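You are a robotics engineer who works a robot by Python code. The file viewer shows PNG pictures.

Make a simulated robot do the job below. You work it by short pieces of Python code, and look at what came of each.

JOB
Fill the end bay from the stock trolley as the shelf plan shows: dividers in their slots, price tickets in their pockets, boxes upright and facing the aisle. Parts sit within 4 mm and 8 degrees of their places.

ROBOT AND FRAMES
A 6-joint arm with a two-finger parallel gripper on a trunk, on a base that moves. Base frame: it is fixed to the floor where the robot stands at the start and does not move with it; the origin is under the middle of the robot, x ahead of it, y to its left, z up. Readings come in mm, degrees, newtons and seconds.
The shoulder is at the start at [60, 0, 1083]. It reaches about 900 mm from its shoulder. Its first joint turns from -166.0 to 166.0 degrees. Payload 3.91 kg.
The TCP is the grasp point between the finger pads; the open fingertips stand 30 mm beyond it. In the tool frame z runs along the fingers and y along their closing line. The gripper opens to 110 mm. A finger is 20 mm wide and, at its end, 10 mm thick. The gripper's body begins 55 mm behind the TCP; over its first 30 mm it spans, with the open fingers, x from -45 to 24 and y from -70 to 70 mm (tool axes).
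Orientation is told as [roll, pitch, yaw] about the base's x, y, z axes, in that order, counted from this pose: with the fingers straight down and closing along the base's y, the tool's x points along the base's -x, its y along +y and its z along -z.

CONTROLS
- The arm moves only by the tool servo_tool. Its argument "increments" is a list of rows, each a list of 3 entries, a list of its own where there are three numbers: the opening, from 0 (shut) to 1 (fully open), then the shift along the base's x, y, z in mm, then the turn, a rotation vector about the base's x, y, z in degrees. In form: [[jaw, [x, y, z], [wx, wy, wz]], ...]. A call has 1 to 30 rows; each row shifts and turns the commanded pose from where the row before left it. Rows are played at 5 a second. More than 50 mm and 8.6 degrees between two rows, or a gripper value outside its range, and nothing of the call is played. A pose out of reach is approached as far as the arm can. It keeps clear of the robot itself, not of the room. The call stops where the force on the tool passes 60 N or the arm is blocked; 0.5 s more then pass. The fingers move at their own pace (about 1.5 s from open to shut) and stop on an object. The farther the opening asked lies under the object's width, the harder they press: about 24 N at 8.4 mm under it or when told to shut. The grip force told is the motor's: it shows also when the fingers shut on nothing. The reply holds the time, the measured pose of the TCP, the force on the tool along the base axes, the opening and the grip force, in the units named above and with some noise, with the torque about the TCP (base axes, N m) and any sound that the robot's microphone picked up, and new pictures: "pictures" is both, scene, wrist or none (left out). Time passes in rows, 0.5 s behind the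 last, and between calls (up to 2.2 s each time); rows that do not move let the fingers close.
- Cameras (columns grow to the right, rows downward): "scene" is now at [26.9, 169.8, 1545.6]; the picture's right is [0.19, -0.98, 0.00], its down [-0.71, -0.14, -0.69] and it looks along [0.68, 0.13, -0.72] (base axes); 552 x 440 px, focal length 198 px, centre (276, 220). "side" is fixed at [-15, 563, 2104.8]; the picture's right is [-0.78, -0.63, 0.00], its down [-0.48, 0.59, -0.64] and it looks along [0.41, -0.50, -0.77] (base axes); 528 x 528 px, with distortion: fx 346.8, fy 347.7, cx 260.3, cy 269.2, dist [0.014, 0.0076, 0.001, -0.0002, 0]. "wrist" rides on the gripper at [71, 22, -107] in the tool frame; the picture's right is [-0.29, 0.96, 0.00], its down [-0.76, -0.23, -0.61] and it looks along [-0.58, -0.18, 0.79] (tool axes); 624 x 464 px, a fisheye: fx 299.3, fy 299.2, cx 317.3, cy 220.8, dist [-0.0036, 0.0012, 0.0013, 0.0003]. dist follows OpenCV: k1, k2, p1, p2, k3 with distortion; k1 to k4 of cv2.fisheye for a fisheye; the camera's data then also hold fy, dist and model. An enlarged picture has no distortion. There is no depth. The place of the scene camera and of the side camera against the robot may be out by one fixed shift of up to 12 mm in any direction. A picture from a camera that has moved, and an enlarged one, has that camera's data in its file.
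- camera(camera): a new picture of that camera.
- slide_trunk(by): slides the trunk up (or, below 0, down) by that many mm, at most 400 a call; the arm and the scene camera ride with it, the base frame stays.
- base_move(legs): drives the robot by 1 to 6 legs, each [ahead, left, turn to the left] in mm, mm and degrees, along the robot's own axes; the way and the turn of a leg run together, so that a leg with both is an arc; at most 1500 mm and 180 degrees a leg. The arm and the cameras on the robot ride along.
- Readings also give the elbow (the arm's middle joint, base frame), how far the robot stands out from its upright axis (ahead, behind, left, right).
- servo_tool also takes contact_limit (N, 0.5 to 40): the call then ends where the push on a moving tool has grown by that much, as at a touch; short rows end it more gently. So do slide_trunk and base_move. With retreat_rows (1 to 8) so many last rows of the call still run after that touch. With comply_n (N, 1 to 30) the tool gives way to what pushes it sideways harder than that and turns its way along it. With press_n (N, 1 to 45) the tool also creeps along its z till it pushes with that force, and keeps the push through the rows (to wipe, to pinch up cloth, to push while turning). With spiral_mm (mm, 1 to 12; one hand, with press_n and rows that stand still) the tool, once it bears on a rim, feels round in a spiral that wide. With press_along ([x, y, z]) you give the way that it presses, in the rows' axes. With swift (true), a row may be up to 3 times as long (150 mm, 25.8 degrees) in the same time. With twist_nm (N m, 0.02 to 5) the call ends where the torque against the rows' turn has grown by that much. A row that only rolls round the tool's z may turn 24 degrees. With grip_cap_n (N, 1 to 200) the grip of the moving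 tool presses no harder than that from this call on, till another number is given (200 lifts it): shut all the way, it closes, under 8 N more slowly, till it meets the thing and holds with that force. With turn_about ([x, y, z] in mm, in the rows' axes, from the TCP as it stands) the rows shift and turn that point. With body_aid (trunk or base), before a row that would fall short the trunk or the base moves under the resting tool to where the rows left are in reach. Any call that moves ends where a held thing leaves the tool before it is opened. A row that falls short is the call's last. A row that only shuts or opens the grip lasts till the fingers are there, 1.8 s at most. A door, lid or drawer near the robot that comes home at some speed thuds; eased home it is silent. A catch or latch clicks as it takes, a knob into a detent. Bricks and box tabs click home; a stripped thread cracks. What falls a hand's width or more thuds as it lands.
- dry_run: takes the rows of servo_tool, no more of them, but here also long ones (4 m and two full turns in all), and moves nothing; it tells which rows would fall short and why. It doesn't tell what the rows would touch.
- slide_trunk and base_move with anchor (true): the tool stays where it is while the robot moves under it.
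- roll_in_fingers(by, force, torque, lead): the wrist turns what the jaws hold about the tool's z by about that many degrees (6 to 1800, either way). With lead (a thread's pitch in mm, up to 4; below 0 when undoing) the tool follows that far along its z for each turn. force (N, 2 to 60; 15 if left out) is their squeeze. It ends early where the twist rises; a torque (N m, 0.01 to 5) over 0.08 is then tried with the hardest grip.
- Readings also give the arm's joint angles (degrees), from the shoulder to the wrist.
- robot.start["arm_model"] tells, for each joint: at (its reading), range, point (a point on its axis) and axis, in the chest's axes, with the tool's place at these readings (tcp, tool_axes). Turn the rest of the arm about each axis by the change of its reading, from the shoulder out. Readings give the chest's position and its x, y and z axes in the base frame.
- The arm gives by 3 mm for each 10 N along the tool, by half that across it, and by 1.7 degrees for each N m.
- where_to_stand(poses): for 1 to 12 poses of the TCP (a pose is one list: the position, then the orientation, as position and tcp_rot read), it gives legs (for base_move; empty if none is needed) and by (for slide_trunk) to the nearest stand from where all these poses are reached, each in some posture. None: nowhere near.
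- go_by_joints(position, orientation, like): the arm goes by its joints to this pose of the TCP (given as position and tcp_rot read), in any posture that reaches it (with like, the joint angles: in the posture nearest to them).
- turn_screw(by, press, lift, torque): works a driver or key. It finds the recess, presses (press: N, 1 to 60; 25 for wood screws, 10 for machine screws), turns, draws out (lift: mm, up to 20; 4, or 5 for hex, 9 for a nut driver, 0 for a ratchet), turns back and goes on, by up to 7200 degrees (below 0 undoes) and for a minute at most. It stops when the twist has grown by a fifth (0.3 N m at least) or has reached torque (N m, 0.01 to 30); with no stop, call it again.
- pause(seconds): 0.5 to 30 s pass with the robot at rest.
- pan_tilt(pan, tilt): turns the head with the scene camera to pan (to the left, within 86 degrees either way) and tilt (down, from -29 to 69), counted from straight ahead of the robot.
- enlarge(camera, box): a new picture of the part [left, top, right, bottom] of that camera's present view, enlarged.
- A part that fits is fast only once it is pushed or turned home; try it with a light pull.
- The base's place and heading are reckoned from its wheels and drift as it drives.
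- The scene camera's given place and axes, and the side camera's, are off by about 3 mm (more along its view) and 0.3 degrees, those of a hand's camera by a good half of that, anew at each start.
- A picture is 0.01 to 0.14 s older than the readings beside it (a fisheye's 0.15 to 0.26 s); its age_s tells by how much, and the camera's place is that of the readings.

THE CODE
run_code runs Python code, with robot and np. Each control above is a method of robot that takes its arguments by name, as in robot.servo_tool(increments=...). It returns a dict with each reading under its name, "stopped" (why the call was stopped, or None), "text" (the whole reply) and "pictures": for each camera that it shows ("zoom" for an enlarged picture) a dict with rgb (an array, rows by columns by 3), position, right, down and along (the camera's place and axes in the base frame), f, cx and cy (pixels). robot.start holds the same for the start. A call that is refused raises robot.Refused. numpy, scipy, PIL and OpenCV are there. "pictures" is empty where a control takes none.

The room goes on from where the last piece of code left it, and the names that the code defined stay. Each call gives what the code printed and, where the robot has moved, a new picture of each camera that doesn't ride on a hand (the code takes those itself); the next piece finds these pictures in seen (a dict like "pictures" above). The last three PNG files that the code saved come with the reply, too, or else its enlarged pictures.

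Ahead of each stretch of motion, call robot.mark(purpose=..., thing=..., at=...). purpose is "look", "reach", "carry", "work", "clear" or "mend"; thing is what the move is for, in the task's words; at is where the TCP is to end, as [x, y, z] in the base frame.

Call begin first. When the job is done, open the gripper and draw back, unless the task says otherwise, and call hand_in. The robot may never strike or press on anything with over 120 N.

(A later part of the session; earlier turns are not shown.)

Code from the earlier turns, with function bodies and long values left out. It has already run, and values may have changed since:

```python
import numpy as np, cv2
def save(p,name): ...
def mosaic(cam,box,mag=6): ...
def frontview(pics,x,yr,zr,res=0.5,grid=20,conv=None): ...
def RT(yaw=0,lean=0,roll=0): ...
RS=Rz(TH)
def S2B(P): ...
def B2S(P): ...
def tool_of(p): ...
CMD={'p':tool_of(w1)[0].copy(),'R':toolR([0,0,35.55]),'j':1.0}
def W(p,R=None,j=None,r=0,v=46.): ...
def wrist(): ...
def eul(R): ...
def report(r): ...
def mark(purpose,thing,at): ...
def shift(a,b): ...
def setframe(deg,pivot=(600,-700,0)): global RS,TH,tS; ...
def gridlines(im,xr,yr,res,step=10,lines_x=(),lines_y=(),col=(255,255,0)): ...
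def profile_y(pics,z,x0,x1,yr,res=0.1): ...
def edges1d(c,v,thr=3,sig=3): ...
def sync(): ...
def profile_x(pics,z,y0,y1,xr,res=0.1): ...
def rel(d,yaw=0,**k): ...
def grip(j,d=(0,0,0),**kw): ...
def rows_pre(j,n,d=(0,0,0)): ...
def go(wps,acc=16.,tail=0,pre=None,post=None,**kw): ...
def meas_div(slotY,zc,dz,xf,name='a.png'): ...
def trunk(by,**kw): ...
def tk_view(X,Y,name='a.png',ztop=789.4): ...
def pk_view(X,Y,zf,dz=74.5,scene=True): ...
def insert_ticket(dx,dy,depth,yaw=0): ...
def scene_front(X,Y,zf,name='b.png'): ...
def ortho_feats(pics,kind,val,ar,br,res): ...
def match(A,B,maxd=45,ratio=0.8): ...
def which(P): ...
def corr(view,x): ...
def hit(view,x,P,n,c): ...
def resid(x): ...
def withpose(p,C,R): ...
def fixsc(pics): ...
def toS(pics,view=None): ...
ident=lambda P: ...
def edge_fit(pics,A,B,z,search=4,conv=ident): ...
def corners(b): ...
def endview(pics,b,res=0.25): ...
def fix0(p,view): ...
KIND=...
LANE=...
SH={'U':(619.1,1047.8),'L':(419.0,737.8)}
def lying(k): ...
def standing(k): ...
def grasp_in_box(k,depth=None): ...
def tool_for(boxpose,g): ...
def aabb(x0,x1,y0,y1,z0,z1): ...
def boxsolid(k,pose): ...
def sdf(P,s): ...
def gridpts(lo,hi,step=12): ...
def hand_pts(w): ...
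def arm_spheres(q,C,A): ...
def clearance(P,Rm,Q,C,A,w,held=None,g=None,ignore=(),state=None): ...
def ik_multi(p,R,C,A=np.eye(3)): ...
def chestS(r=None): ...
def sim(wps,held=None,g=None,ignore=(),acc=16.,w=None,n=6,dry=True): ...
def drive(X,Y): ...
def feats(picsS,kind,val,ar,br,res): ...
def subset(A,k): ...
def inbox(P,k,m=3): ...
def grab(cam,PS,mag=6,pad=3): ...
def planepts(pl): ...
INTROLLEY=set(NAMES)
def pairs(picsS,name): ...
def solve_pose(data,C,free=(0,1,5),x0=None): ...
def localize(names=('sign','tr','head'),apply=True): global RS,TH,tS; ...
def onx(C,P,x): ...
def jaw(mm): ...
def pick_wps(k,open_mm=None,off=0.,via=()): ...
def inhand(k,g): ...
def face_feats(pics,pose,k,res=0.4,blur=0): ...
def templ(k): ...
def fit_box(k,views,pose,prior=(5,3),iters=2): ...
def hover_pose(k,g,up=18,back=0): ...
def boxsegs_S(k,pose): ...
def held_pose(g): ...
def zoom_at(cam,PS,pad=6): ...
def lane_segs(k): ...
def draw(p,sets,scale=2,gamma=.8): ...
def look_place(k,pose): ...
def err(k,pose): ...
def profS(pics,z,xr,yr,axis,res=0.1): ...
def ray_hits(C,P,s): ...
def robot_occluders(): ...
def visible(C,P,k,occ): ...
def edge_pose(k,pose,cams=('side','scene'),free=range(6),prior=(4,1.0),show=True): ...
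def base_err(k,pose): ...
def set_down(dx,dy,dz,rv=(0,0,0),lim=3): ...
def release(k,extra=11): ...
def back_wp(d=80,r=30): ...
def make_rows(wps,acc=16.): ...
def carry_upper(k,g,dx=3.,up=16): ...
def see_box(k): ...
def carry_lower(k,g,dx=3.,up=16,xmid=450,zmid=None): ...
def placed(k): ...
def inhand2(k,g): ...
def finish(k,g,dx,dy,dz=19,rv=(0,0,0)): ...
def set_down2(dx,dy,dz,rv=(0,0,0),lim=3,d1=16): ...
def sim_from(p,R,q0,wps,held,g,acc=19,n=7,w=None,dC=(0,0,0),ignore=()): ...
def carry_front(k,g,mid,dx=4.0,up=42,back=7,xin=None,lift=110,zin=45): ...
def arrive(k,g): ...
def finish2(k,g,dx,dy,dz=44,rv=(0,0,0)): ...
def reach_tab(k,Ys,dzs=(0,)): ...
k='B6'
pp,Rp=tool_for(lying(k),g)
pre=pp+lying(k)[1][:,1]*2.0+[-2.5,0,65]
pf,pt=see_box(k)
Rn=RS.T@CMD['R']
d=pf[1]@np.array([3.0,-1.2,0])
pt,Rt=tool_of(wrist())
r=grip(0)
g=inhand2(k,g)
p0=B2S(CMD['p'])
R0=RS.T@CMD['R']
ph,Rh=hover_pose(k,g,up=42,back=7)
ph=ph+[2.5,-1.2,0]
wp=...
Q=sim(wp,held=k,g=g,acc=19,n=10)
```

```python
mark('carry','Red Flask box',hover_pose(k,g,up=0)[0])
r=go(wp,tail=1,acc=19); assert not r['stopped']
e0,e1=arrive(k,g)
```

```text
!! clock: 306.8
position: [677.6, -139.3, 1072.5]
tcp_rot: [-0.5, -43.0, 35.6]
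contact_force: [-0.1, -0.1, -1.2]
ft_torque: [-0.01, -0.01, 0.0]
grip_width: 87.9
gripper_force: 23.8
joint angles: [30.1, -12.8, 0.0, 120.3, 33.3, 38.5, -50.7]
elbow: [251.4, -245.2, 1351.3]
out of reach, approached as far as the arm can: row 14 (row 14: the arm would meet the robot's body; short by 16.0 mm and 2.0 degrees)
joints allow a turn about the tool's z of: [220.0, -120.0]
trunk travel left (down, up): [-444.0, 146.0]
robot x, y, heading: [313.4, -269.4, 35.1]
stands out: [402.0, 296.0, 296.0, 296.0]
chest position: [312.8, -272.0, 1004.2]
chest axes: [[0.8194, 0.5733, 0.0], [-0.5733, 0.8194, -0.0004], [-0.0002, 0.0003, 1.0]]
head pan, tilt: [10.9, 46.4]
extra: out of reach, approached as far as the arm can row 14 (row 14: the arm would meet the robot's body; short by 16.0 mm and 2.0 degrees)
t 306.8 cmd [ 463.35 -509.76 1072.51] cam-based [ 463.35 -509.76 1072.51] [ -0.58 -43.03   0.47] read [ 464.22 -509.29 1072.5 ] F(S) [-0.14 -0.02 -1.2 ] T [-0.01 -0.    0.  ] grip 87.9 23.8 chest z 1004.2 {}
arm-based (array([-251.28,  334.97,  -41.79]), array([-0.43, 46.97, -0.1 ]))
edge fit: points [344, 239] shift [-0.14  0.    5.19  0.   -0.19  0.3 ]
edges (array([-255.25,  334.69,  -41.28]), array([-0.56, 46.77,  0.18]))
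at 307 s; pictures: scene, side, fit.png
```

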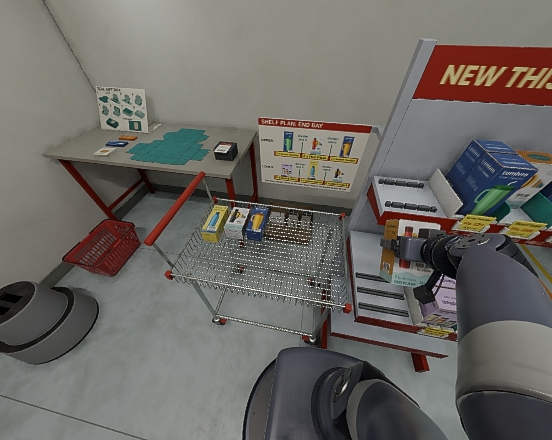

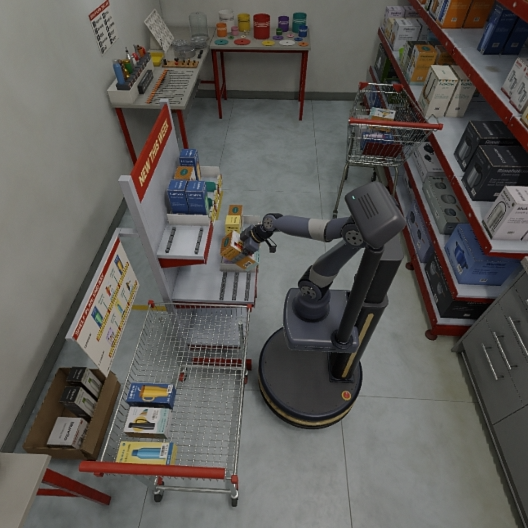

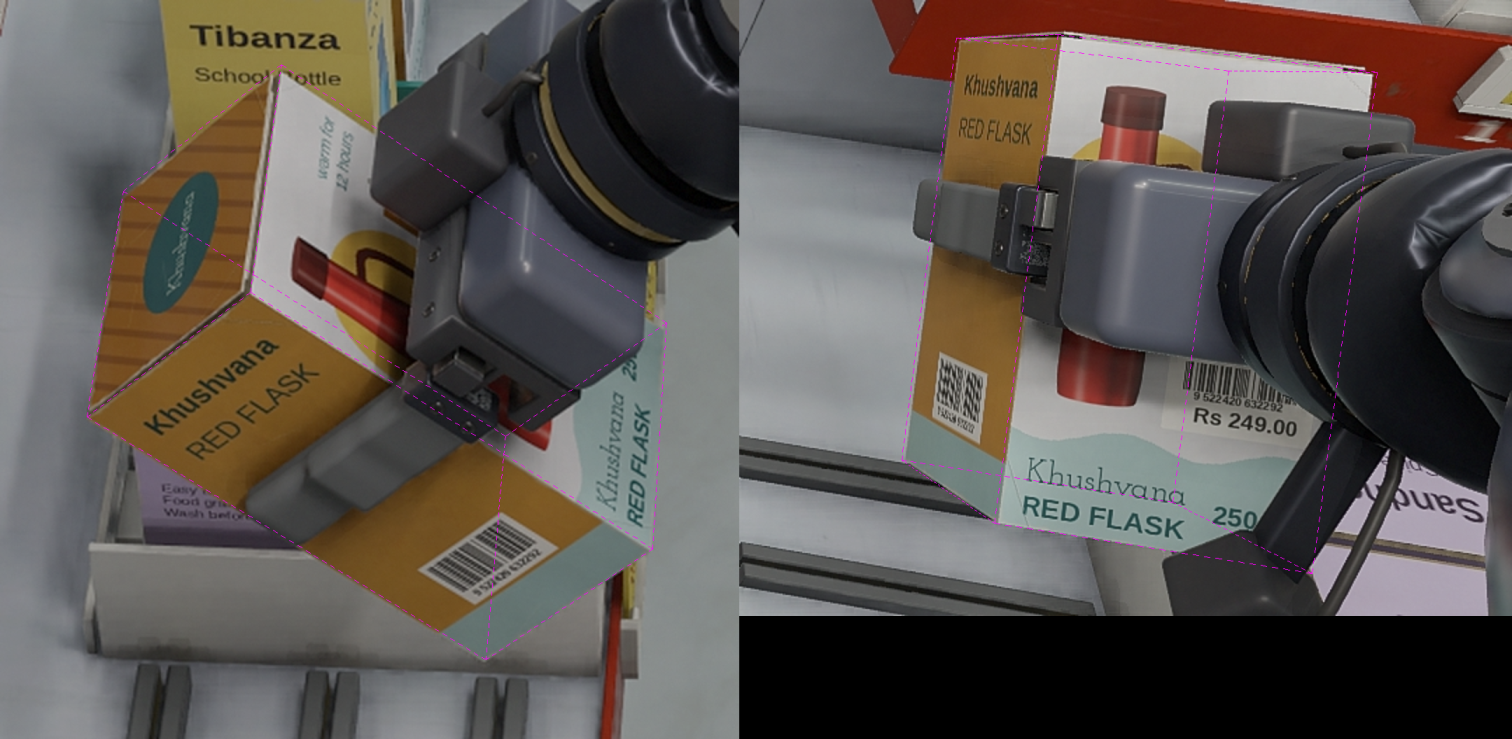

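```python
for via in [((500,-600,1110),50),((505,-620,1130),52),((510,-660,1150),58)]:
    wp=[W(via[0],RT(0,via[1]),r=70,v=48.5),W((515,ph[1]+8,ph[2]+45),Rh,r=50,v=48.5),W(ph,Rh,v=36)]
    Q=sim(wp,held=k,g=g,acc=19,n=10); print(Q[:8,:2].round(0).tolist())
```

```text
14 rows; q end [  56.   40.    0.   66.  101.   58. -110.    0.] 
  min [  30.  -13.    0.   66.   33.   38. -110.    0.] max [ 68.  40.   0. 120. 101.  68. -51.   0.] step [ 7.  6.  0.  7.  9.  5. 10.]
  gaps [(('box', 'F1'), (7.5, 14)), (('box', 'Udiv2'), (12.5, 14)), (('box', 'Udiv1'), (12.7, 11)), (('box', 'Utick1'), (14.1, 13)), (('fingers', 'F1'), (23.7, 14)), (('box', 'Ucomb'), (30.0, 14)), (('box', 'Ufascia'), (36.6, 14)), (('box', 'B5'), (36.7, 11)), (('box', 'F4'), (39.0, 14)), (('box', 'F2'), (41.4, 14))]
   every row is in reach
[[30.0, -13.0], [32.0, -12.0], [36.0, -9.0], [42.0, -5.0], [48.0, -1.0], [54.0, 4.0], [60.0, 9.0], [64.0, 14.0]]
14 rows; q end [  56.   40.    0.   66.  101.   58. -110.    0.] 
  min [  30.  -13.    0.   66.   33.   38. -110.    0.] max [ 68.  40.   0. 120. 101.  68. -51.   0.] step [6. 6. 0. 7. 9. 5. 9.]
  gaps [(('box', 'F1'), (7.5, 14)), (('box', 'Udiv2'), (12.5, 14)), (('box', 'Udiv1'), (12.7, 11)), (('box', 'Utick1'), (14.1, 13)), (('fingers', 'F1'), (23.7, 14)), (('box', 'Ucomb'), (30.0, 14)), (('box', 'Ufascia'), (36.6, 14)), (('box', 'B5'), (36.7, 11)), (('box', 'F4'), (39.0, 14)), (('box', 'F2'), (41.4, 14))]
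   every row is in reach
[[30.0, -13.0], [32.0, -12.0], [36.0, -10.0], [42.0, -6.0], [47.0, -1.0], [53.0, 3.0], [59.0, 8.0], [63.0, 13.0]]
14 rows; q end [  56.   40.    0.   66.  101.   58. -110.    0.] 
  min [  30.  -13.    0.   66.   33.   38. -110.    0.] max [ 68.  40.   0. 120. 101.  68. -51.   0.] step [6. 6. 0. 7. 9. 5. 9.]
  gaps [(('box', 'F1'), (7.5, 14)), (('box', 'Udiv2'), (12.5, 14)), (('box', 'Udiv1'), (12.7, 11)), (('box', 'Utick1'), (14.1, 13)), (('fingers', 'F1'), (23.7, 14)), (('box', 'Ucomb'), (30.0, 14)), (('box', 'Ufascia'), (36.6, 14)), (('box', 'B5'), (36.7, 11)), (('box', 'F4'), (39.0, 14)), (('box', 'F2'), (41.4, 14))]
   every row is in reach
[[30.0, -13.0], [32.0, -12.0], [36.0, -10.0], [43.0, -6.0], [48.0, -2.0], [53.0, 3.0], [58.0, 8.0], [63.0, 13.0]]
at 307 s; pictures: scene, side
```

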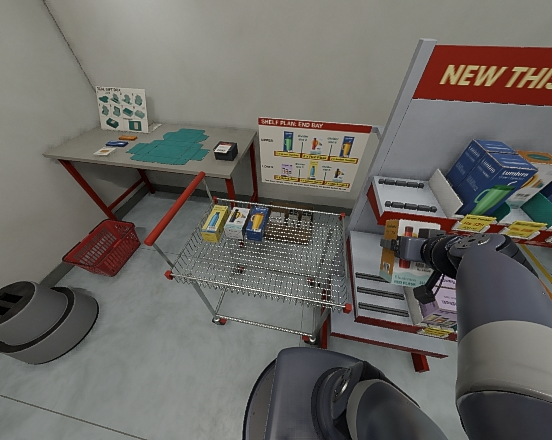

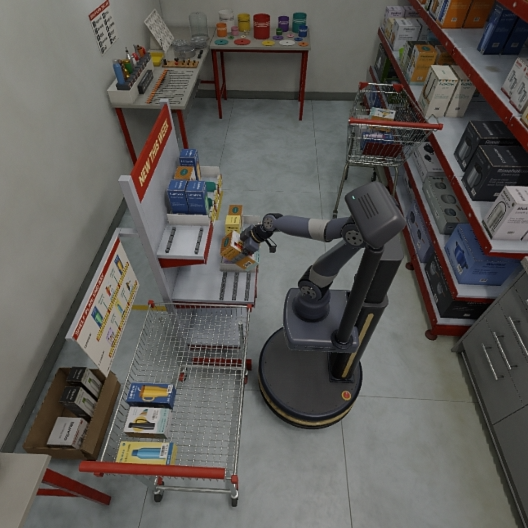

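```python
mark('carry','Red Flask box',hover_pose(k,g,up=0)[0])
wp=[W((502,-600,1110),RT(0,50),r=70,v=48.5),W((535,ph[1],ph[2]+35),Rh,v=48.5)]
Q=sim(wp,held=k,g=g,acc=19,n=5)
r=go(wp,acc=19); assert not r['stopped'] and 'short' not in r['text']
pm,Rm=tool_of(wrist()); dev=np.linalg.norm(pm-CMD['p']); print('dev',dev)
if dev>4: CMD['p'],CMD['R']=pm,Rm
wp=[W(ph,Rh,v=36)]
Q=sim(wp,held=k,g=g,acc=16,n=5)
r=go(wp,tail=1); assert not r['stopped']
e0,e1=arrive(k,g)
```

```text
11 rows; q end [  67.   31.    0.   75.   96.   69. -107.    0.] 
  min [  30.  -13.    0.   75.   33.   38. -107.    0.] max [ 67.  31.   0. 120.  96.  69. -51.   0.] step [ 6.  6.  0.  6.  9.  4. 10.]
  gaps [(('box', 'Udiv1'), (33.8, 10)), (('box', 'Udiv2'), (34.7, 11)), (('box', 'B5'), (39.2, 7)), (('box', 'Utick1'), (41.3, 9)), (('box', 'Udiv0'), (41.9, 4))]
   every row is in reach
t 310.2 cmd [ 535.   -846.5  1211.28] cam-based [ 536.93 -847.34 1211.18] [ 96.81 -89.85 -96.76] read [ 538.   -846.31 1210.7 ] F(S) [ 0.08 -0.06 -2.  ] T [0.   0.04 0.05] grip 87.9 23.4 chest z 1002.9 {}
dev 2.1062724813151275
6 rows; q end [  56.   40.    0.   67.  101.   58. -110.    0.] 
  min [  56.   30.    0.   67.   96.   58. -110.    0.] max [  67.   40.    0.   76.  101.   69. -107.    0.] step [3. 3. 0. 3. 1. 3. 1.]
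  gaps [(('box', 'F1'), (7.5, 6)), (('box', 'Udiv2'), (12.5, 5)), (('box', 'Utick1'), (14.2, 5)), (('box', 'Udiv1'), (15.5, 3)), (('fingers', 'F1'), (23.7, 6))]
   every row is in reach
t 312.0 cmd [ 643.66 -846.5  1176.28] cam-based [ 648.18 -845.53 1177.4 ] [ -1.78 -89.89   1.86] read [ 645.93 -844.35 1177.7 ] F(S) [ 0.51 -0.49 -2.1 ] T [-0.    0.03  0.05] grip 87.9 23.5 chest z 1002.9 {}
arm-based (array([-0.15, -0.23, 43.1 ]), array([-0.  ,  0.11,  0.08]))
edge fit: points [309, 102] shift [-1.3   0.   -2.03  0.   -0.25  0.18]
edges (array([-5.13, -0.23, 36.57]), array([-0.  , -0.14,  0.27]))
at 312 s; pictures: scene, side, fit.png
```

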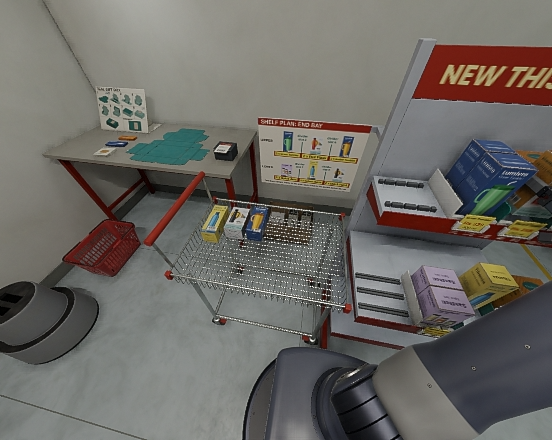

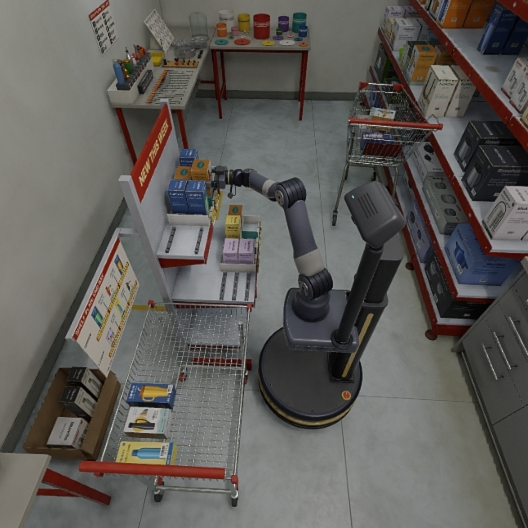

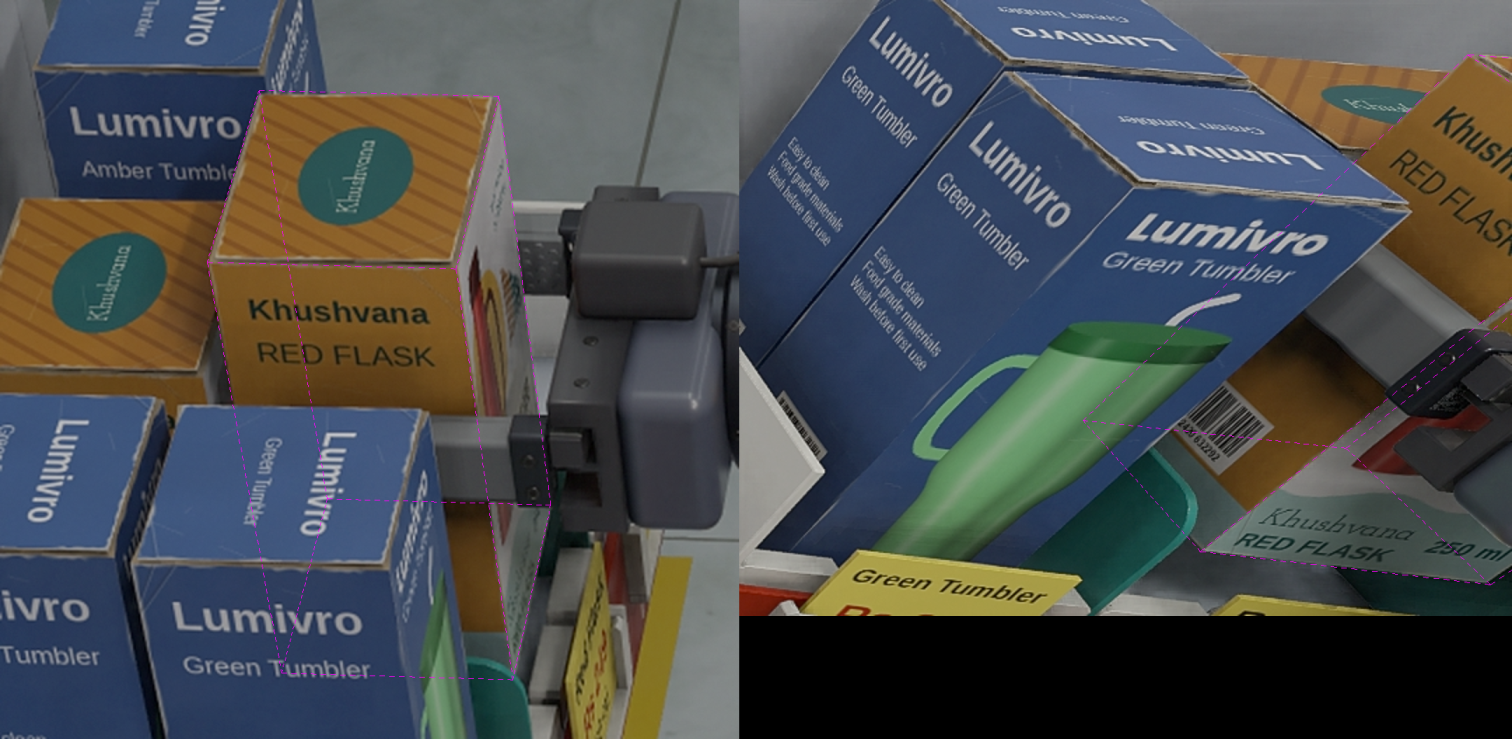

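```python
ok=finish2(k,g,4.6,-0.3,45)
```

```text
stopped: stopped in row 11: the force on the tool changed by as much as was asked; the commanded pose now lies on the row's line, as far along as the tool got
t 314.7 cmd [ 648.26 -846.8  1137.19] cam-based [ 651.65 -846.94 1137.19] [ 31.27 -89.83 -31.11] read [ 650.75 -846.54 1139.5 ] F(S) [ 1.4  -0.62  0.4 ] T [ 0.01  0.03 -0.04] grip 87.9 24.0 chest z 1002.8 {}
arm-based (array([ 3.27, -1.48,  2.88]), array([0.09, 0.15, 0.16]))
edge fit: points [231, 68] shift [-1.32  0.    0.1   0.   -0.16  0.31]
edges (array([-1.31, -1.26, -2.5 ]), array([ 0.09, -0.01,  0.46]))
ok True
at 315 s; pictures: scene, side, fit.png
```

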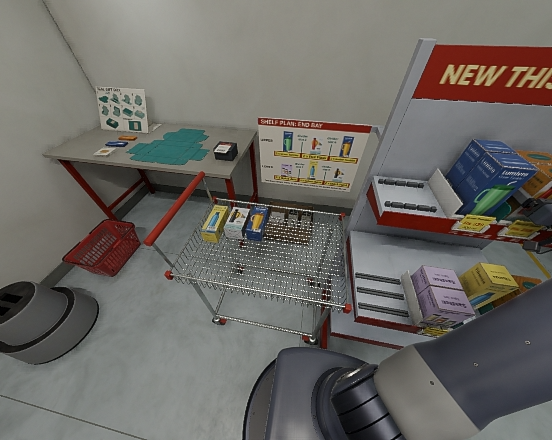

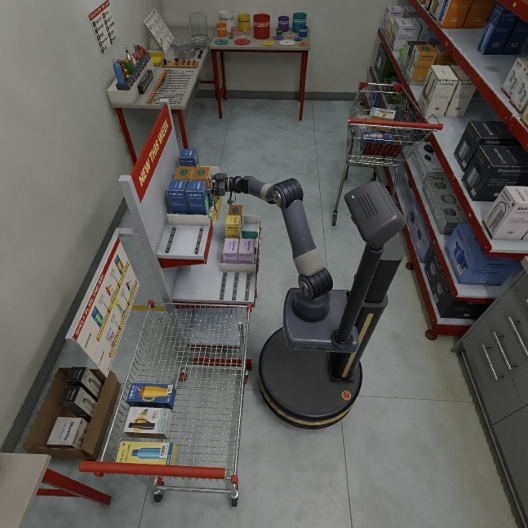

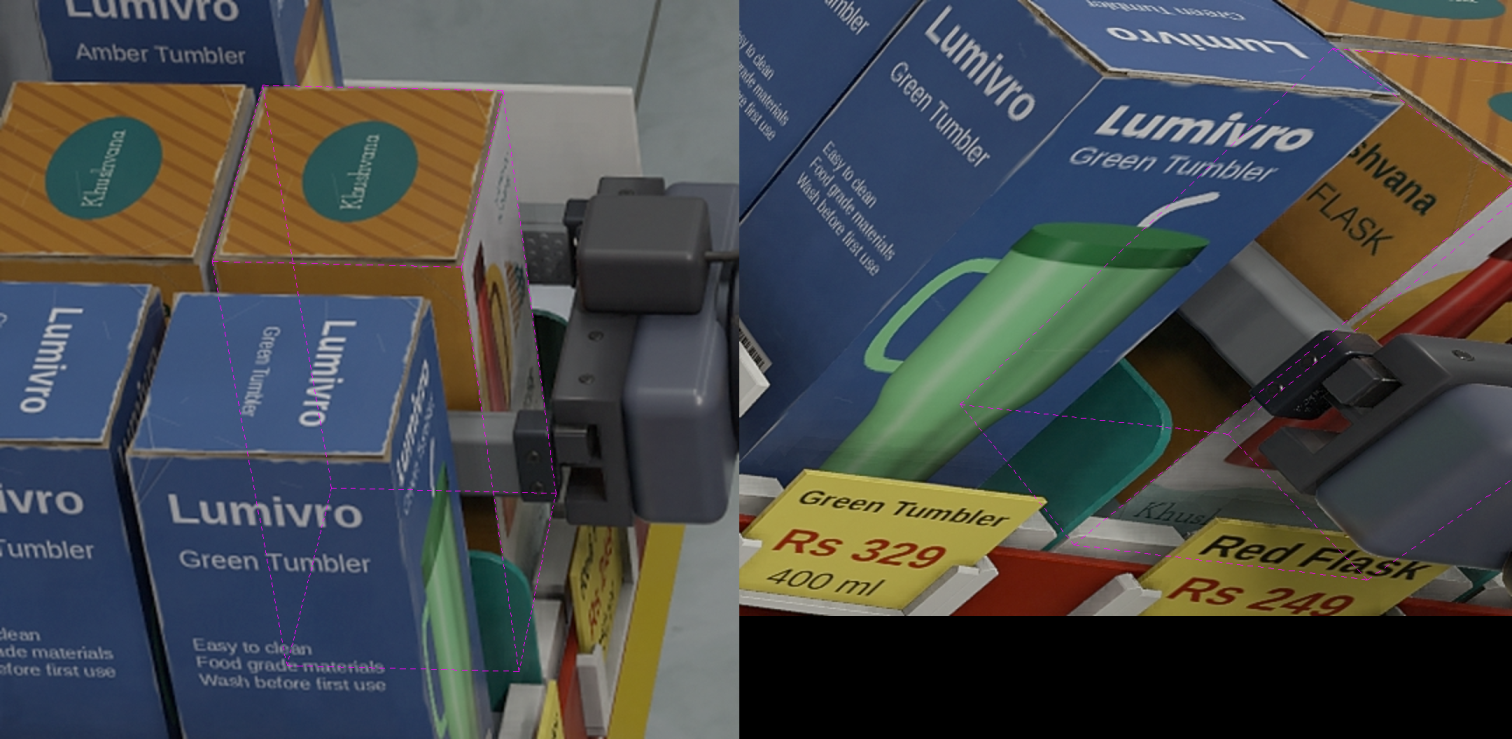

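```python
r=release(k)
wp=[back_wp(105)]
Q=sim(wp,n=4)
r=go(wp); assert not r['stopped']
k='B3'; g=grasp_in_box(k); pp,Rp=tool_for(lying(k),g); print(pp,g[0])
C,A=chestS(); p0=B2S(CMD['p']); R0=RS.T@CMD['R']
for d in (60,120,205): print(d,clearance((p0+[0,d,0])[None],R0[None],Q[-1:],C+[0,d,0],A,np.array([99.]),None,g,())[:2])
mark('reach','Amber Tumbler box',pp)
r=drive(90,-205); assert not r['stopped']
pics,data=localize()
pre=pp+lying(k)[1][:,1]*-3.5+[-2.5,0,65]
p0=B2S(CMD['p']); R0=RS.T@CMD['R']
wp=[W((500,-380,1060),RT(0,40),r=110,v=48.5),W(pre+[-55,-25,85],RT(0,3),r=55,v=48.5,j=jaw(86)),W(pre,Rp,v=30)]
Q=sim(wp,acc=19,n=8)
Q2=sim_from(pre,Rp,Q[-1],[W(pre-[0,0,65],Rp,v=12)],None,g,w=86)
```

```text
t 315.3 cmd [ 648.26 -846.8  1137.19] cam-based [ 649.93 -846.91 1138.25] [ 15.09 -89.92 -14.93] read [ 650.53 -847.73 1139.3 ] F(S) [-0.08  0.06  0.1 ] T [-0.02  0.01  0.  ] grip 98.9 0.0 chest z 1002.9 {'mean force': [0.06, 0.38, 0.11]}
6 rows; q end [  67.   36.    0.   81.  101.   69. -119.    0.] 
  min [  56.   36.    0.   69.  101.   59. -119.    0.] max [  67.   43.    0.   81.  104.   69. -116.    0.] step [3. 2. 0. 3. 1. 3. 1.]
  gaps [(('fingers', 'B6'), (4.0, 3)), (('body', 'Udiv2'), (17.0, 0)), (('body', 'Udiv1'), (18.4, 0)), (('fingers', 'Udiv1'), (19.0, 0))]
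   every row is in reach
t 316.9 cmd [ 543.26 -846.8  1137.19] cam-based [ 545.49 -846.25 1139.26] [ 80.71 -89.8  -80.63] read [ 544.95 -844.97 1139.8 ] F(S) [-0.2   0.75  0.1 ] T [ 0.03  0.01 -0.02] grip 98.9 0.0 chest z 1002.9 {}
[790.34 -29.61 719.2 ] [  4.   0. -28.]
60 [(('fingers', 'B5'), (49.1, 0)), (('fingers', 'B6'), (49.1, 0))]
120 [(('fingers', 'Udiv0'), (38.5, 0)), (('fingers', 'Udiv1'), (40.4, 0))]
205 [(('fingers', 'Udiv0'), (46.3, 0)), (('fingers', 'B5'), (49.1, 0))]
matches {'sign': 748, 'tr': 252, 'head': 2} planar [0.52 2.28 0.   0.   0.   0.19] 0.08 6dof [0.47 2.4  0.72 0.   0.03 0.18] 0.06
base now at [  90.52 -193.59 1004.2 ] heading -0.3045499803585611
21 rows; q end [-14.  76.   0.  31.   0.  72.  14.   0.] 
  min [ -14.    5.    0.   31.   -2.   35. -118.    0.] max [ 66.  76.   0. 109. 101.  72.  14.   0.] step [10.  8.  0. 10. 13.  6. 17.]
  gaps [(('fingers', 'B3'), (7.6, 21)), (('fingers', 'B2'), (10.1, 21)), (('fingers', 'Udiv0'), (39.6, 1)), (('fingers', 'B5'), (47.7, 0)), (('fingers', 'Utick0'), (53.4, 1)), (('fingers', 'Ufascia'), (54.0, 6)), (('fingers', 'bracket1'), (62.5, 7)), (('fingers', 'Uboard'), (64.5, 6))]
   every row is in reach
7 rows; q end [-14.  83.   0.  29.   0.  68.  14.   0.] 
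  min [-14.  76.   0.  29.   0.  68.  14.   0.] max [-14.  83.   0.  31.   0.  72.  14.   0.] step [0. 1. 0. 1. 0. 1. 0.]
  gaps [(('fingers', 'B2'), (2.3, 7)), (('fingers', 'B3'), (3.0, 1)), (('body', 'B3'), (27.0, 7)), (('body', 'B2'), (28.5, 7)), (('arm', 'B3'), (58.0, 7)), (('body', 'rimB'), (62.0, 7)), (('body', 'sign'), (67.1, 0))]
at 318 s; pictures: scene, side, 1196_zoom.png, 1197_zoom.png, 1199_zoom.png
```

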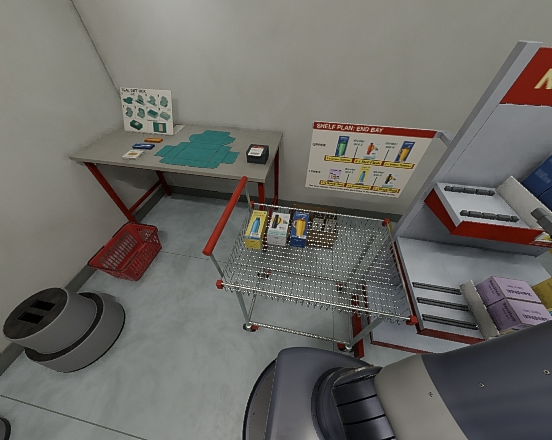

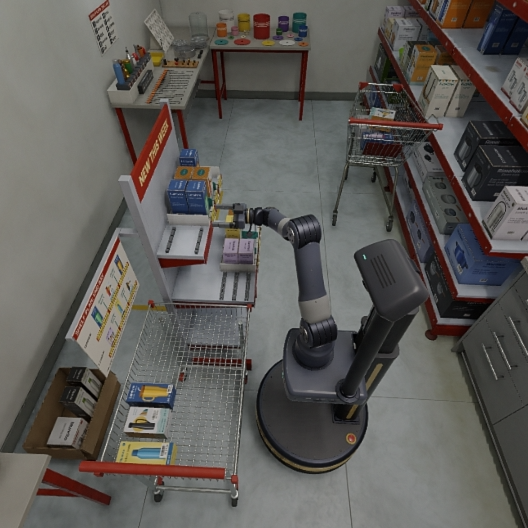

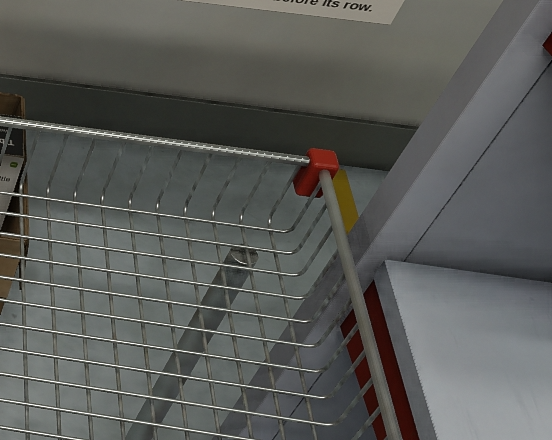

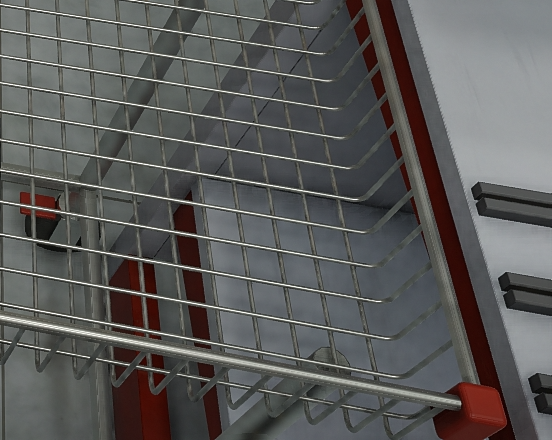

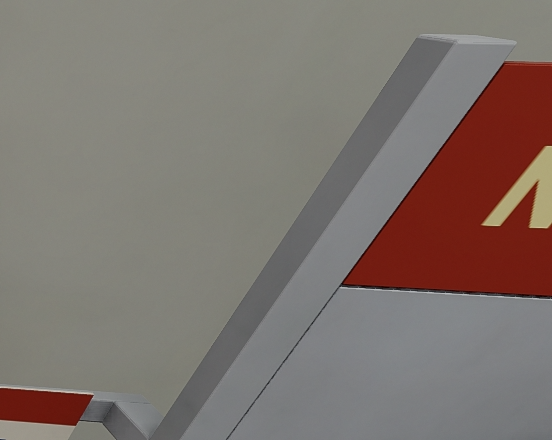

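```python
z=robot.enlarge(camera='scene',box=[300,115,450,205])['pictures']['zoom']; save(cv2.resize(z['rgb'],None,fx=2,fy=2,interpolation=cv2.INTER_CUBIC),'b.png')
r=go(wp,acc=19,tail=1); assert not r['stopped'] and 'short' not in r['text']
pf,pt=see_box(k); print(pt)
```

```text
t 323.9 cmd [787.84 -33.11 784.2 ] cam-based [787.   -33.29 784.6 ] [0.25 0.16 0.22] read [787.26 -32.33 784.4 ] F(S) [-0.17 -0.25 -0.1 ] T [-0.02  0.    0.01] grip 86.0 0.1 chest z 1003.9 {}
box in wrist frame: shift [-1.56 -2.3   0.1 ] turn [ 0.    0.28 -0.18] [59] 0.19
tcp in box axes [ 2.05 -1.37 37.31] turn [ 0.25 -0.11  0.33]
[787.   -33.29 784.6 ]
at 324 s; pictures: scene, side, b.png, face.png, a.png
```

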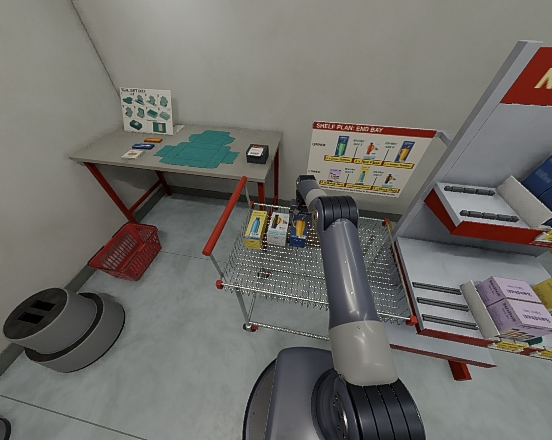

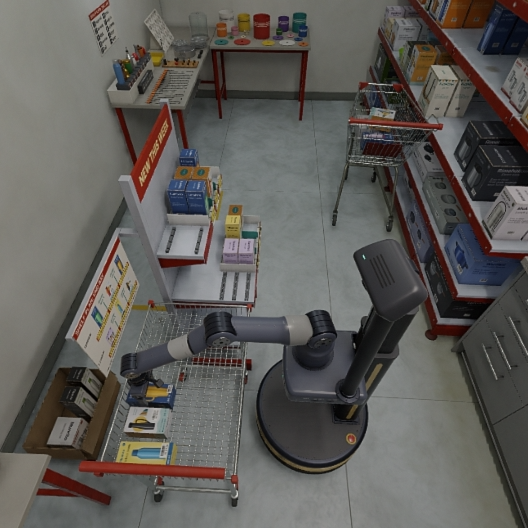

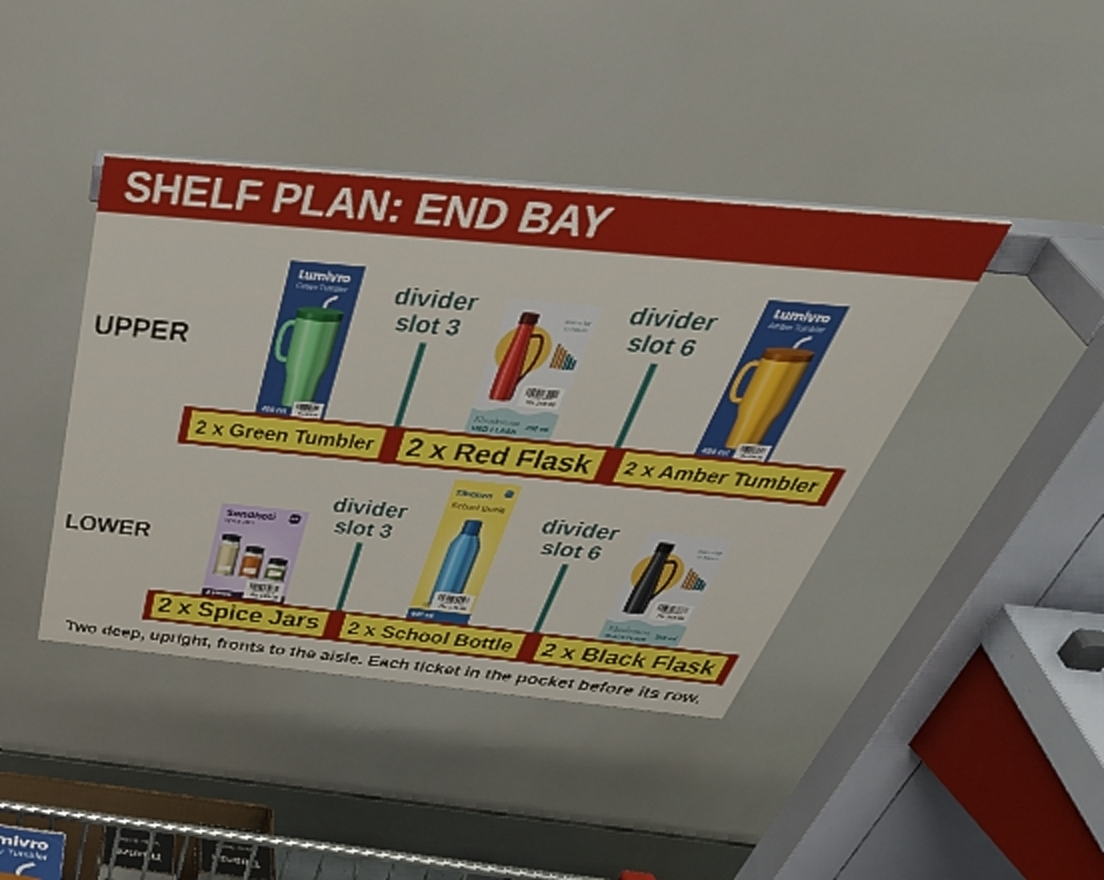

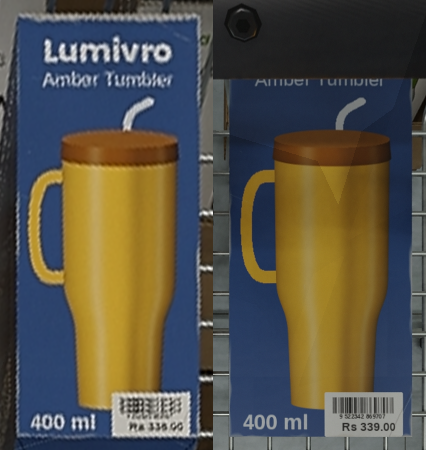

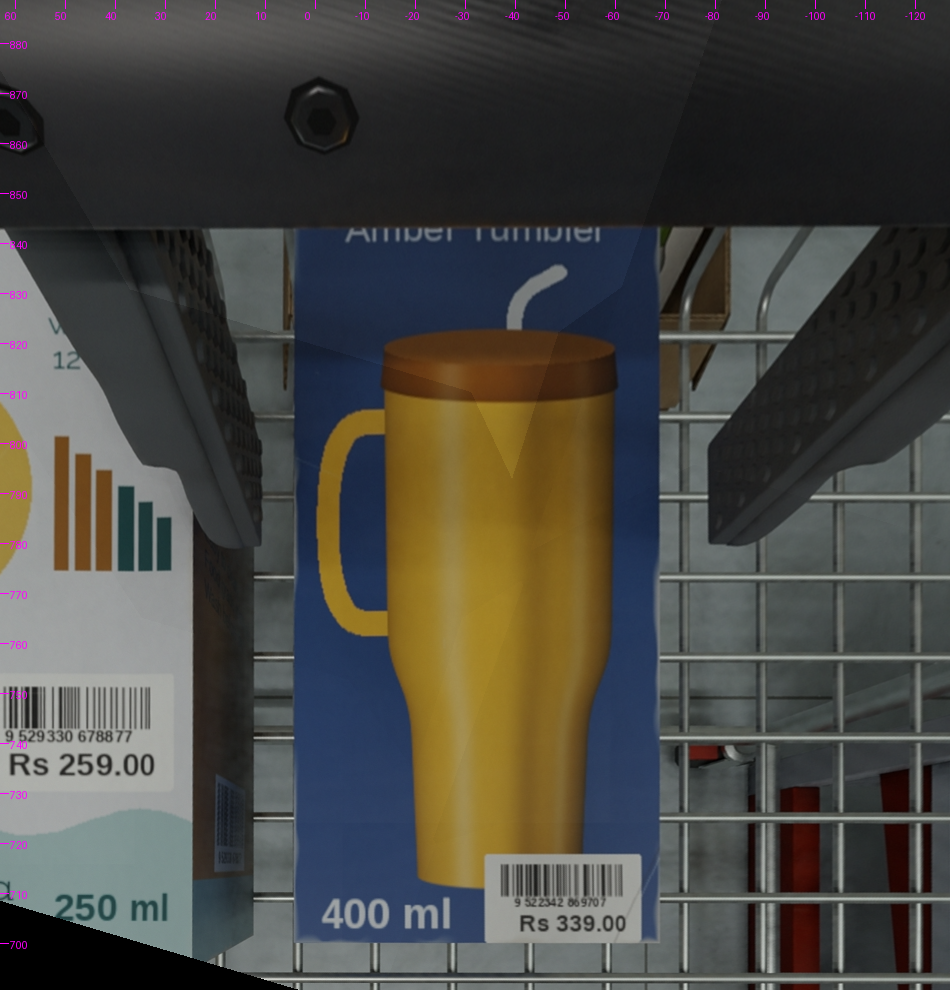

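```python
p0=B2S(CMD['p']); Rn=RS.T@CMD['R']; d=np.array([1.5,-2.9,0])
wp=[W(p0+d+[0,0,-9],Rn,r=3,v=12),W(p0+d+[0,0,-65.5],Rn,v=14)]
r=go(wp,acc=7); assert not r['stopped']
pt,Rt=tool_of(wrist()); print('tcp in box axes',pf[1].T@(B2S(pt)-pf[0]))
r=grip(0)
g=inhand2(k,g); INTROLLEY.discard(k)
C,A=chestS(); YB=-430; DY=YB-C[1]
p0=B2S(CMD['p']); R0=RS.T@CMD['R']; ph,Rh=hover_pose(k,g,up=42,back=7); ph=ph+[3.5,0,0]; print(ph)
pre=np.array([520,ph[1],ph[2]+35])
wp=[W(p0+[-3,-8,105],R0,r=45,v=42),W((510,-340,1060),RT(0,35),r=130,v=48.5),W(pre-[0,DY,0],Rh,v=48.5)]
Q=sim(wp,held=k,g=g,acc=19,n=8)
for f in (.25,.5,.75,1):
    print(f,clearance((pre-[0,DY*(1-f),0])[None],Rh[None],Q[-1:],C+[0,DY*f,0],A,np.array([73.]),k,g,())[:3])
Q2=sim_from(pre,Rh,Q[-1],[W(ph,Rh,v=36)],k,g,dC=(0,DY,0),n=6)
```

```text
t 325.8 cmd [789.34 -36.01 718.7 ] cam-based [790.08 -37.79 719.1 ] [0.16 0.03 0.21] read [790.03 -37.09 719.1 ] F(S) [ 0.22 -0.03 -1.2 ] T [ 0.02 -0.    0.02] grip 86.0 0.0 chest z 1003.9 {}
tcp in box axes [  5.45  -5.86 -28.18]
t 326.8 cmd [789.34 -36.01 718.7 ] cam-based [790.5  -37.47 719.56] [0.02 0.19 0.12] read [790.13 -36.43 718.3 ] F(S) [-0.73 -0.34  1.2 ] T [ 0.09 -0.24 -0.04] grip 73.7 24.0 chest z 1003.9 {'mean force': [0.14, 0.03, 0.39]}
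in hand: matches [45] err 0.14 grasp point in box [  4.63   0.11 -26.77] (planned [  4.   0. -28.] ) turn [-0.  0. -0.]
[ 645.67 -965.3  1178.43]
23 rows; q end [ 73.  44.   0.  54.  92.  73. -98.   0.] 
  min [ -14.    4.    0.   29.   -2.   37. -100.    0.] max [ 73.  83.   0. 107.  92.  73.  14.   0.] step [ 9.  9.  0. 14. 11.  8. 15.]
  gaps [(('box', 'rimB'), (18.2, 0)), (('box', 'B2'), (26.6, 0)), (('body', 'B2'), (29.2, 0)), (('box', 'Ufascia'), (44.2, 15)), (('fingers', 'B2'), (48.2, 0)), (('box', 'Udiv1'), (49.4, 23)), (('box', 'Udiv0'), (49.8, 22)), (('box', 'Utick0'), (50.8, 21))]
   every row is in reach
0.25 [(('box', 'Udiv1'), (46.5, 0)), (('box', 'Utick0'), (56.3, 0)), (('box', 'Utick1'), (56.3, 0))]
0.5 [(('box', 'Udiv2'), (50.2, 0)), (('box', 'Udiv1'), (52.4, 0)), (('box', 'Utick1'), (56.3, 0))]
0.75 [(('box', 'Udiv2'), (46.5, 0)), (('box', 'Utick1'), (56.3, 0)), (('box', 'Utick2'), (56.3, 0))]
1 [(('box', 'Udiv3'), (50.5, 0)), (('box', 'Udiv2'), (51.3, 0)), (('box', 'Utick2'), (56.3, 0))]
6 rows; q end [ 61.  54.   0.  42.  93.  62. -97.   0.] 
  min [ 61.  44.   0.  42.  92.  62. -98.   0.] max [ 73.  54.   0.  54.  93.  73. -97.   0.] step [3. 3. 0. 3. 0. 3. 1.]
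  gaps [(('box', 'F4'), (6.5, 6)), (('box', 'Utick2'), (14.1, 5)), (('fingers', 'F4'), (21.7, 6)), (('box', 'Udiv2'), (21.8, 4)), (('box', 'Udiv3'), (22.7, 6)), (('fingers', 'B6'), (24.5, 4))]
at 327 s; pictures: scene, side, face.png
```

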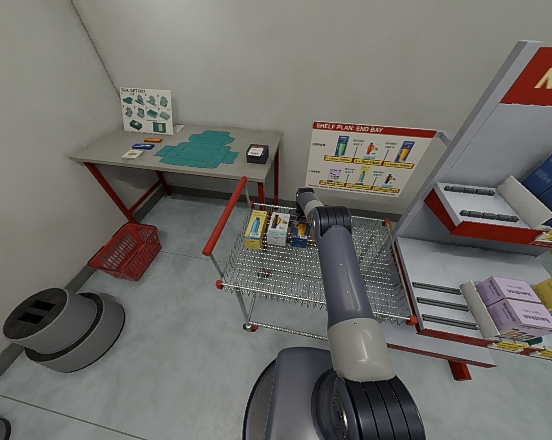

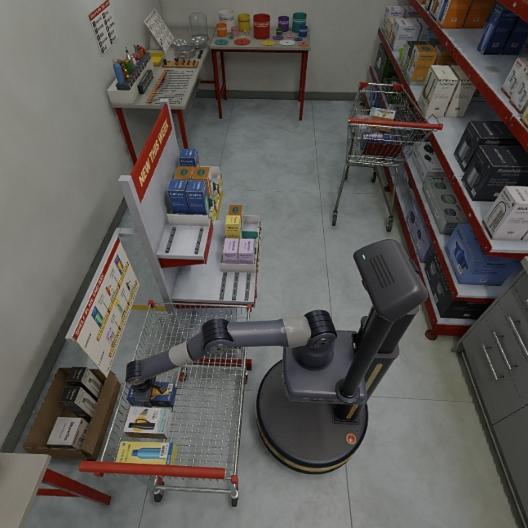

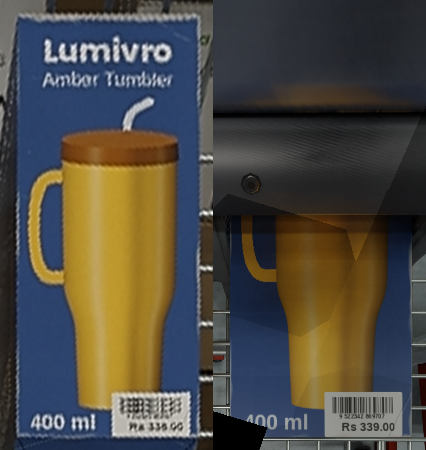

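```python
mark('carry','Amber Tumbler box',hover_pose(k,g,up=0)[0])
r=go(wp,acc=19); assert not r['stopped'] and 'short' not in r['text']
r=drive(90,YB); assert not r['stopped']
pics,data=localize()
print(B2S(CMD['p']), base_err(k,held_pose(g)))
assert abs(B2S(CMD['p'])[1]-ph[1])<25
wp=[W(ph+[-75,0,22],Rh,r=30,v=40),W(ph,Rh,v=36)]
Q=sim(wp,held=k,g=g,acc=16,n=6)
r=go(wp,tail=1); assert not r['stopped']
e0,e1=arrive(k,g)
s,y=LANE[KIND[k]]; xc,zf=SH[s]
Wm=toS(mosaic('wrist',[40,0,624,260],mag=3)); print('wrist camera at',Wm[0]['position'])
save(frontview(Wm,xc,(y-90,y+90),(zf-10,zf+90),res=0.2,grid=10,conv=ident),'a.png')
```

```text
t 332.4 cmd [ 520.   -729.85 1213.43] cam-based [ 518.68 -729.98 1213.78] [-16.3  -89.81  16.49] read [ 519.19 -729.22 1214.9 ] F(S) [ 0.45 -0.93 -1.7 ] T [ 0.04 -0.01  0.02] grip 73.3 24.0 chest z 1003.5 {}
matches {'sign': 802, 'tr': 165, 'head': 72} planar [ 0.05 -1.81  0.    0.    0.    0.17] 0.06 6dof [ 0.15 -1.94  0.45  0.01  0.02  0.18] 0.06
base now at [  90.91 -431.21 1003.9 ] heading -0.2959136842153542
[ 519.81 -964.06 1214.98] (array([-129.55,    0.86,   78.53]), array([-0.27,  0.12,  0.23]))
6 rows; q end [ 61.  54.   0.  42.  93.  62. -97.   0.] 
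  min [ 61.  43.   0.  42.  92.  62. -98.   0.] max [ 73.  54.   0.  54.  93.  73. -97.   0.] step [3. 3. 0. 3. 0. 3. 1.]
  gaps [(('box', 'F4'), (6.5, 6)), (('box', 'Utick2'), (14.3, 5)), (('fingers', 'F4'), (21.7, 6)), (('box', 'Udiv2'), (21.8, 6)), (('box', 'Udiv3'), (22.7, 5)), (('box', 'Ucomb'), (30.0, 6))]
   every row is in reach
t 336.0 cmd [ 645.67 -965.3  1178.43] cam-based [ 645.19 -966.03 1177.72] [-21.55 -89.76  21.74] read [ 645.35 -966.55 1178.3 ] F(S) [ 0.15  0.39 -2.3 ] T [ 0.02  0.02 -0.03] grip 73.3 24.0 chest z 1003.9 {}
arm-based (array([-4.32, -0.83, 41.26]), array([-0.09,  0.22,  0.18]))
edge fit: points [325] shift [-0.58  0.   -0.63  0.   -0.24  0.06]
edges (array([-8.54, -0.83, 36.12]), array([-0.09, -0.02,  0.25]))
wrist camera at [ 537.84 -944.48 1107.1 ]
at 336 s; pictures: scene, side, fit.png, a.png
```

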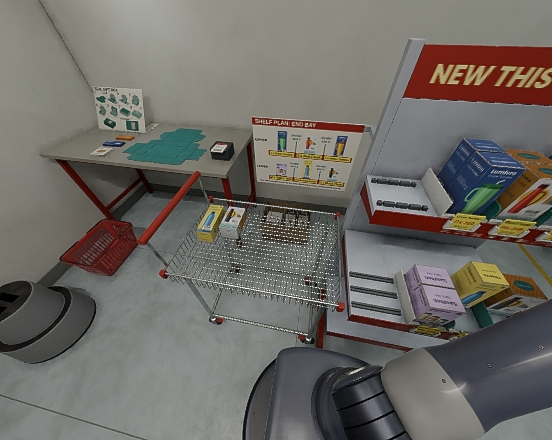

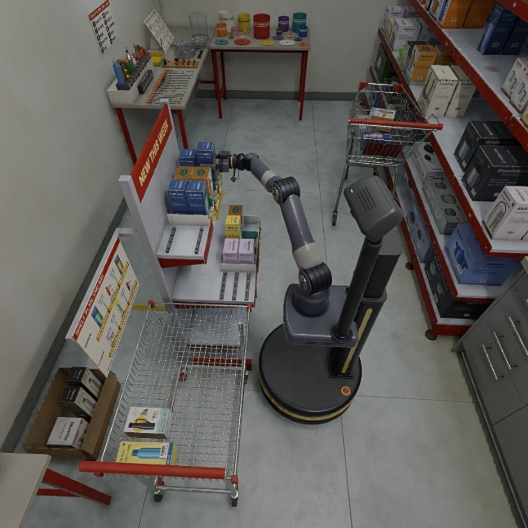

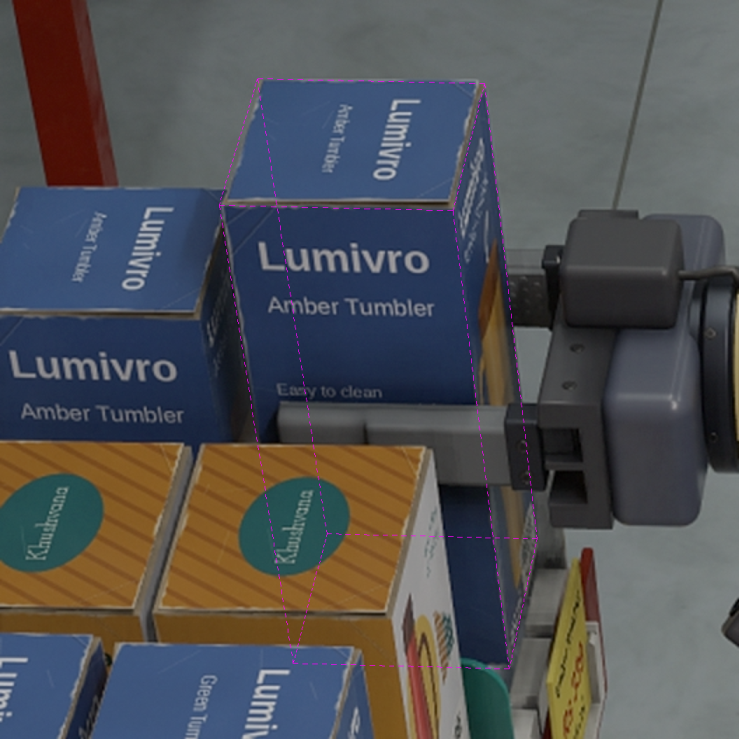

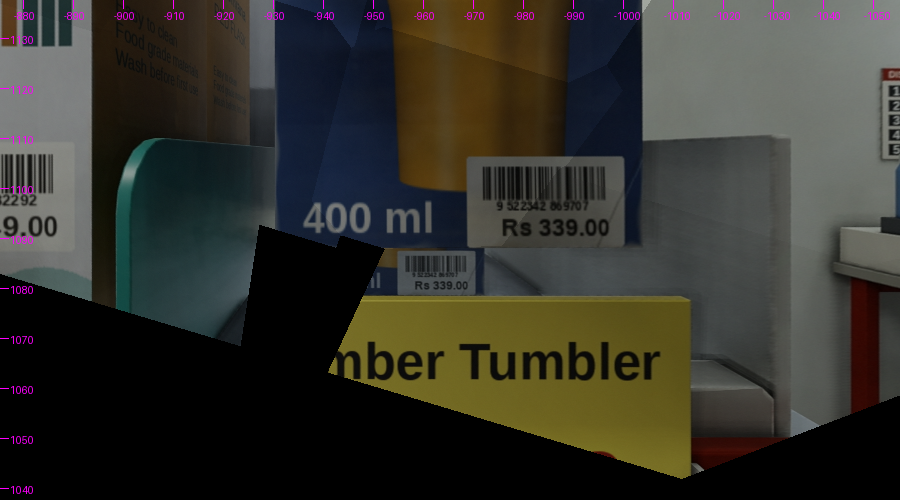

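```python
ok=finish2(k,g,7.8,2.3,44)
```

```text
stopped: stopped in row 11: the force on the tool changed by as much as was asked; the commanded pose now lies on the row's line, as far along as the tool got
t 338.8 cmd [ 653.47 -963.   1140.08] cam-based [ 653.61 -963.58 1140.08] [-28.49 -89.78  28.74] read [ 653.36 -963.97 1139.6 ] F(S) [-1.13  0.3   0.4 ] T [-0.01 -0.03  0.  ] grip 73.3 23.4 chest z 1003.8 {}
arm-based (array([4.14, 1.59, 3.61]), array([-0.11,  0.19,  0.25]))
edge fit: points [253, 10] shift [ 0.49  0.    0.16  0.   -0.23  0.06]
edges (array([ 0.54,  1.6 , -2.46]), array([-0.11, -0.03,  0.32]))
ok True
at 339 s; pictures: scene, side, fit.png
```

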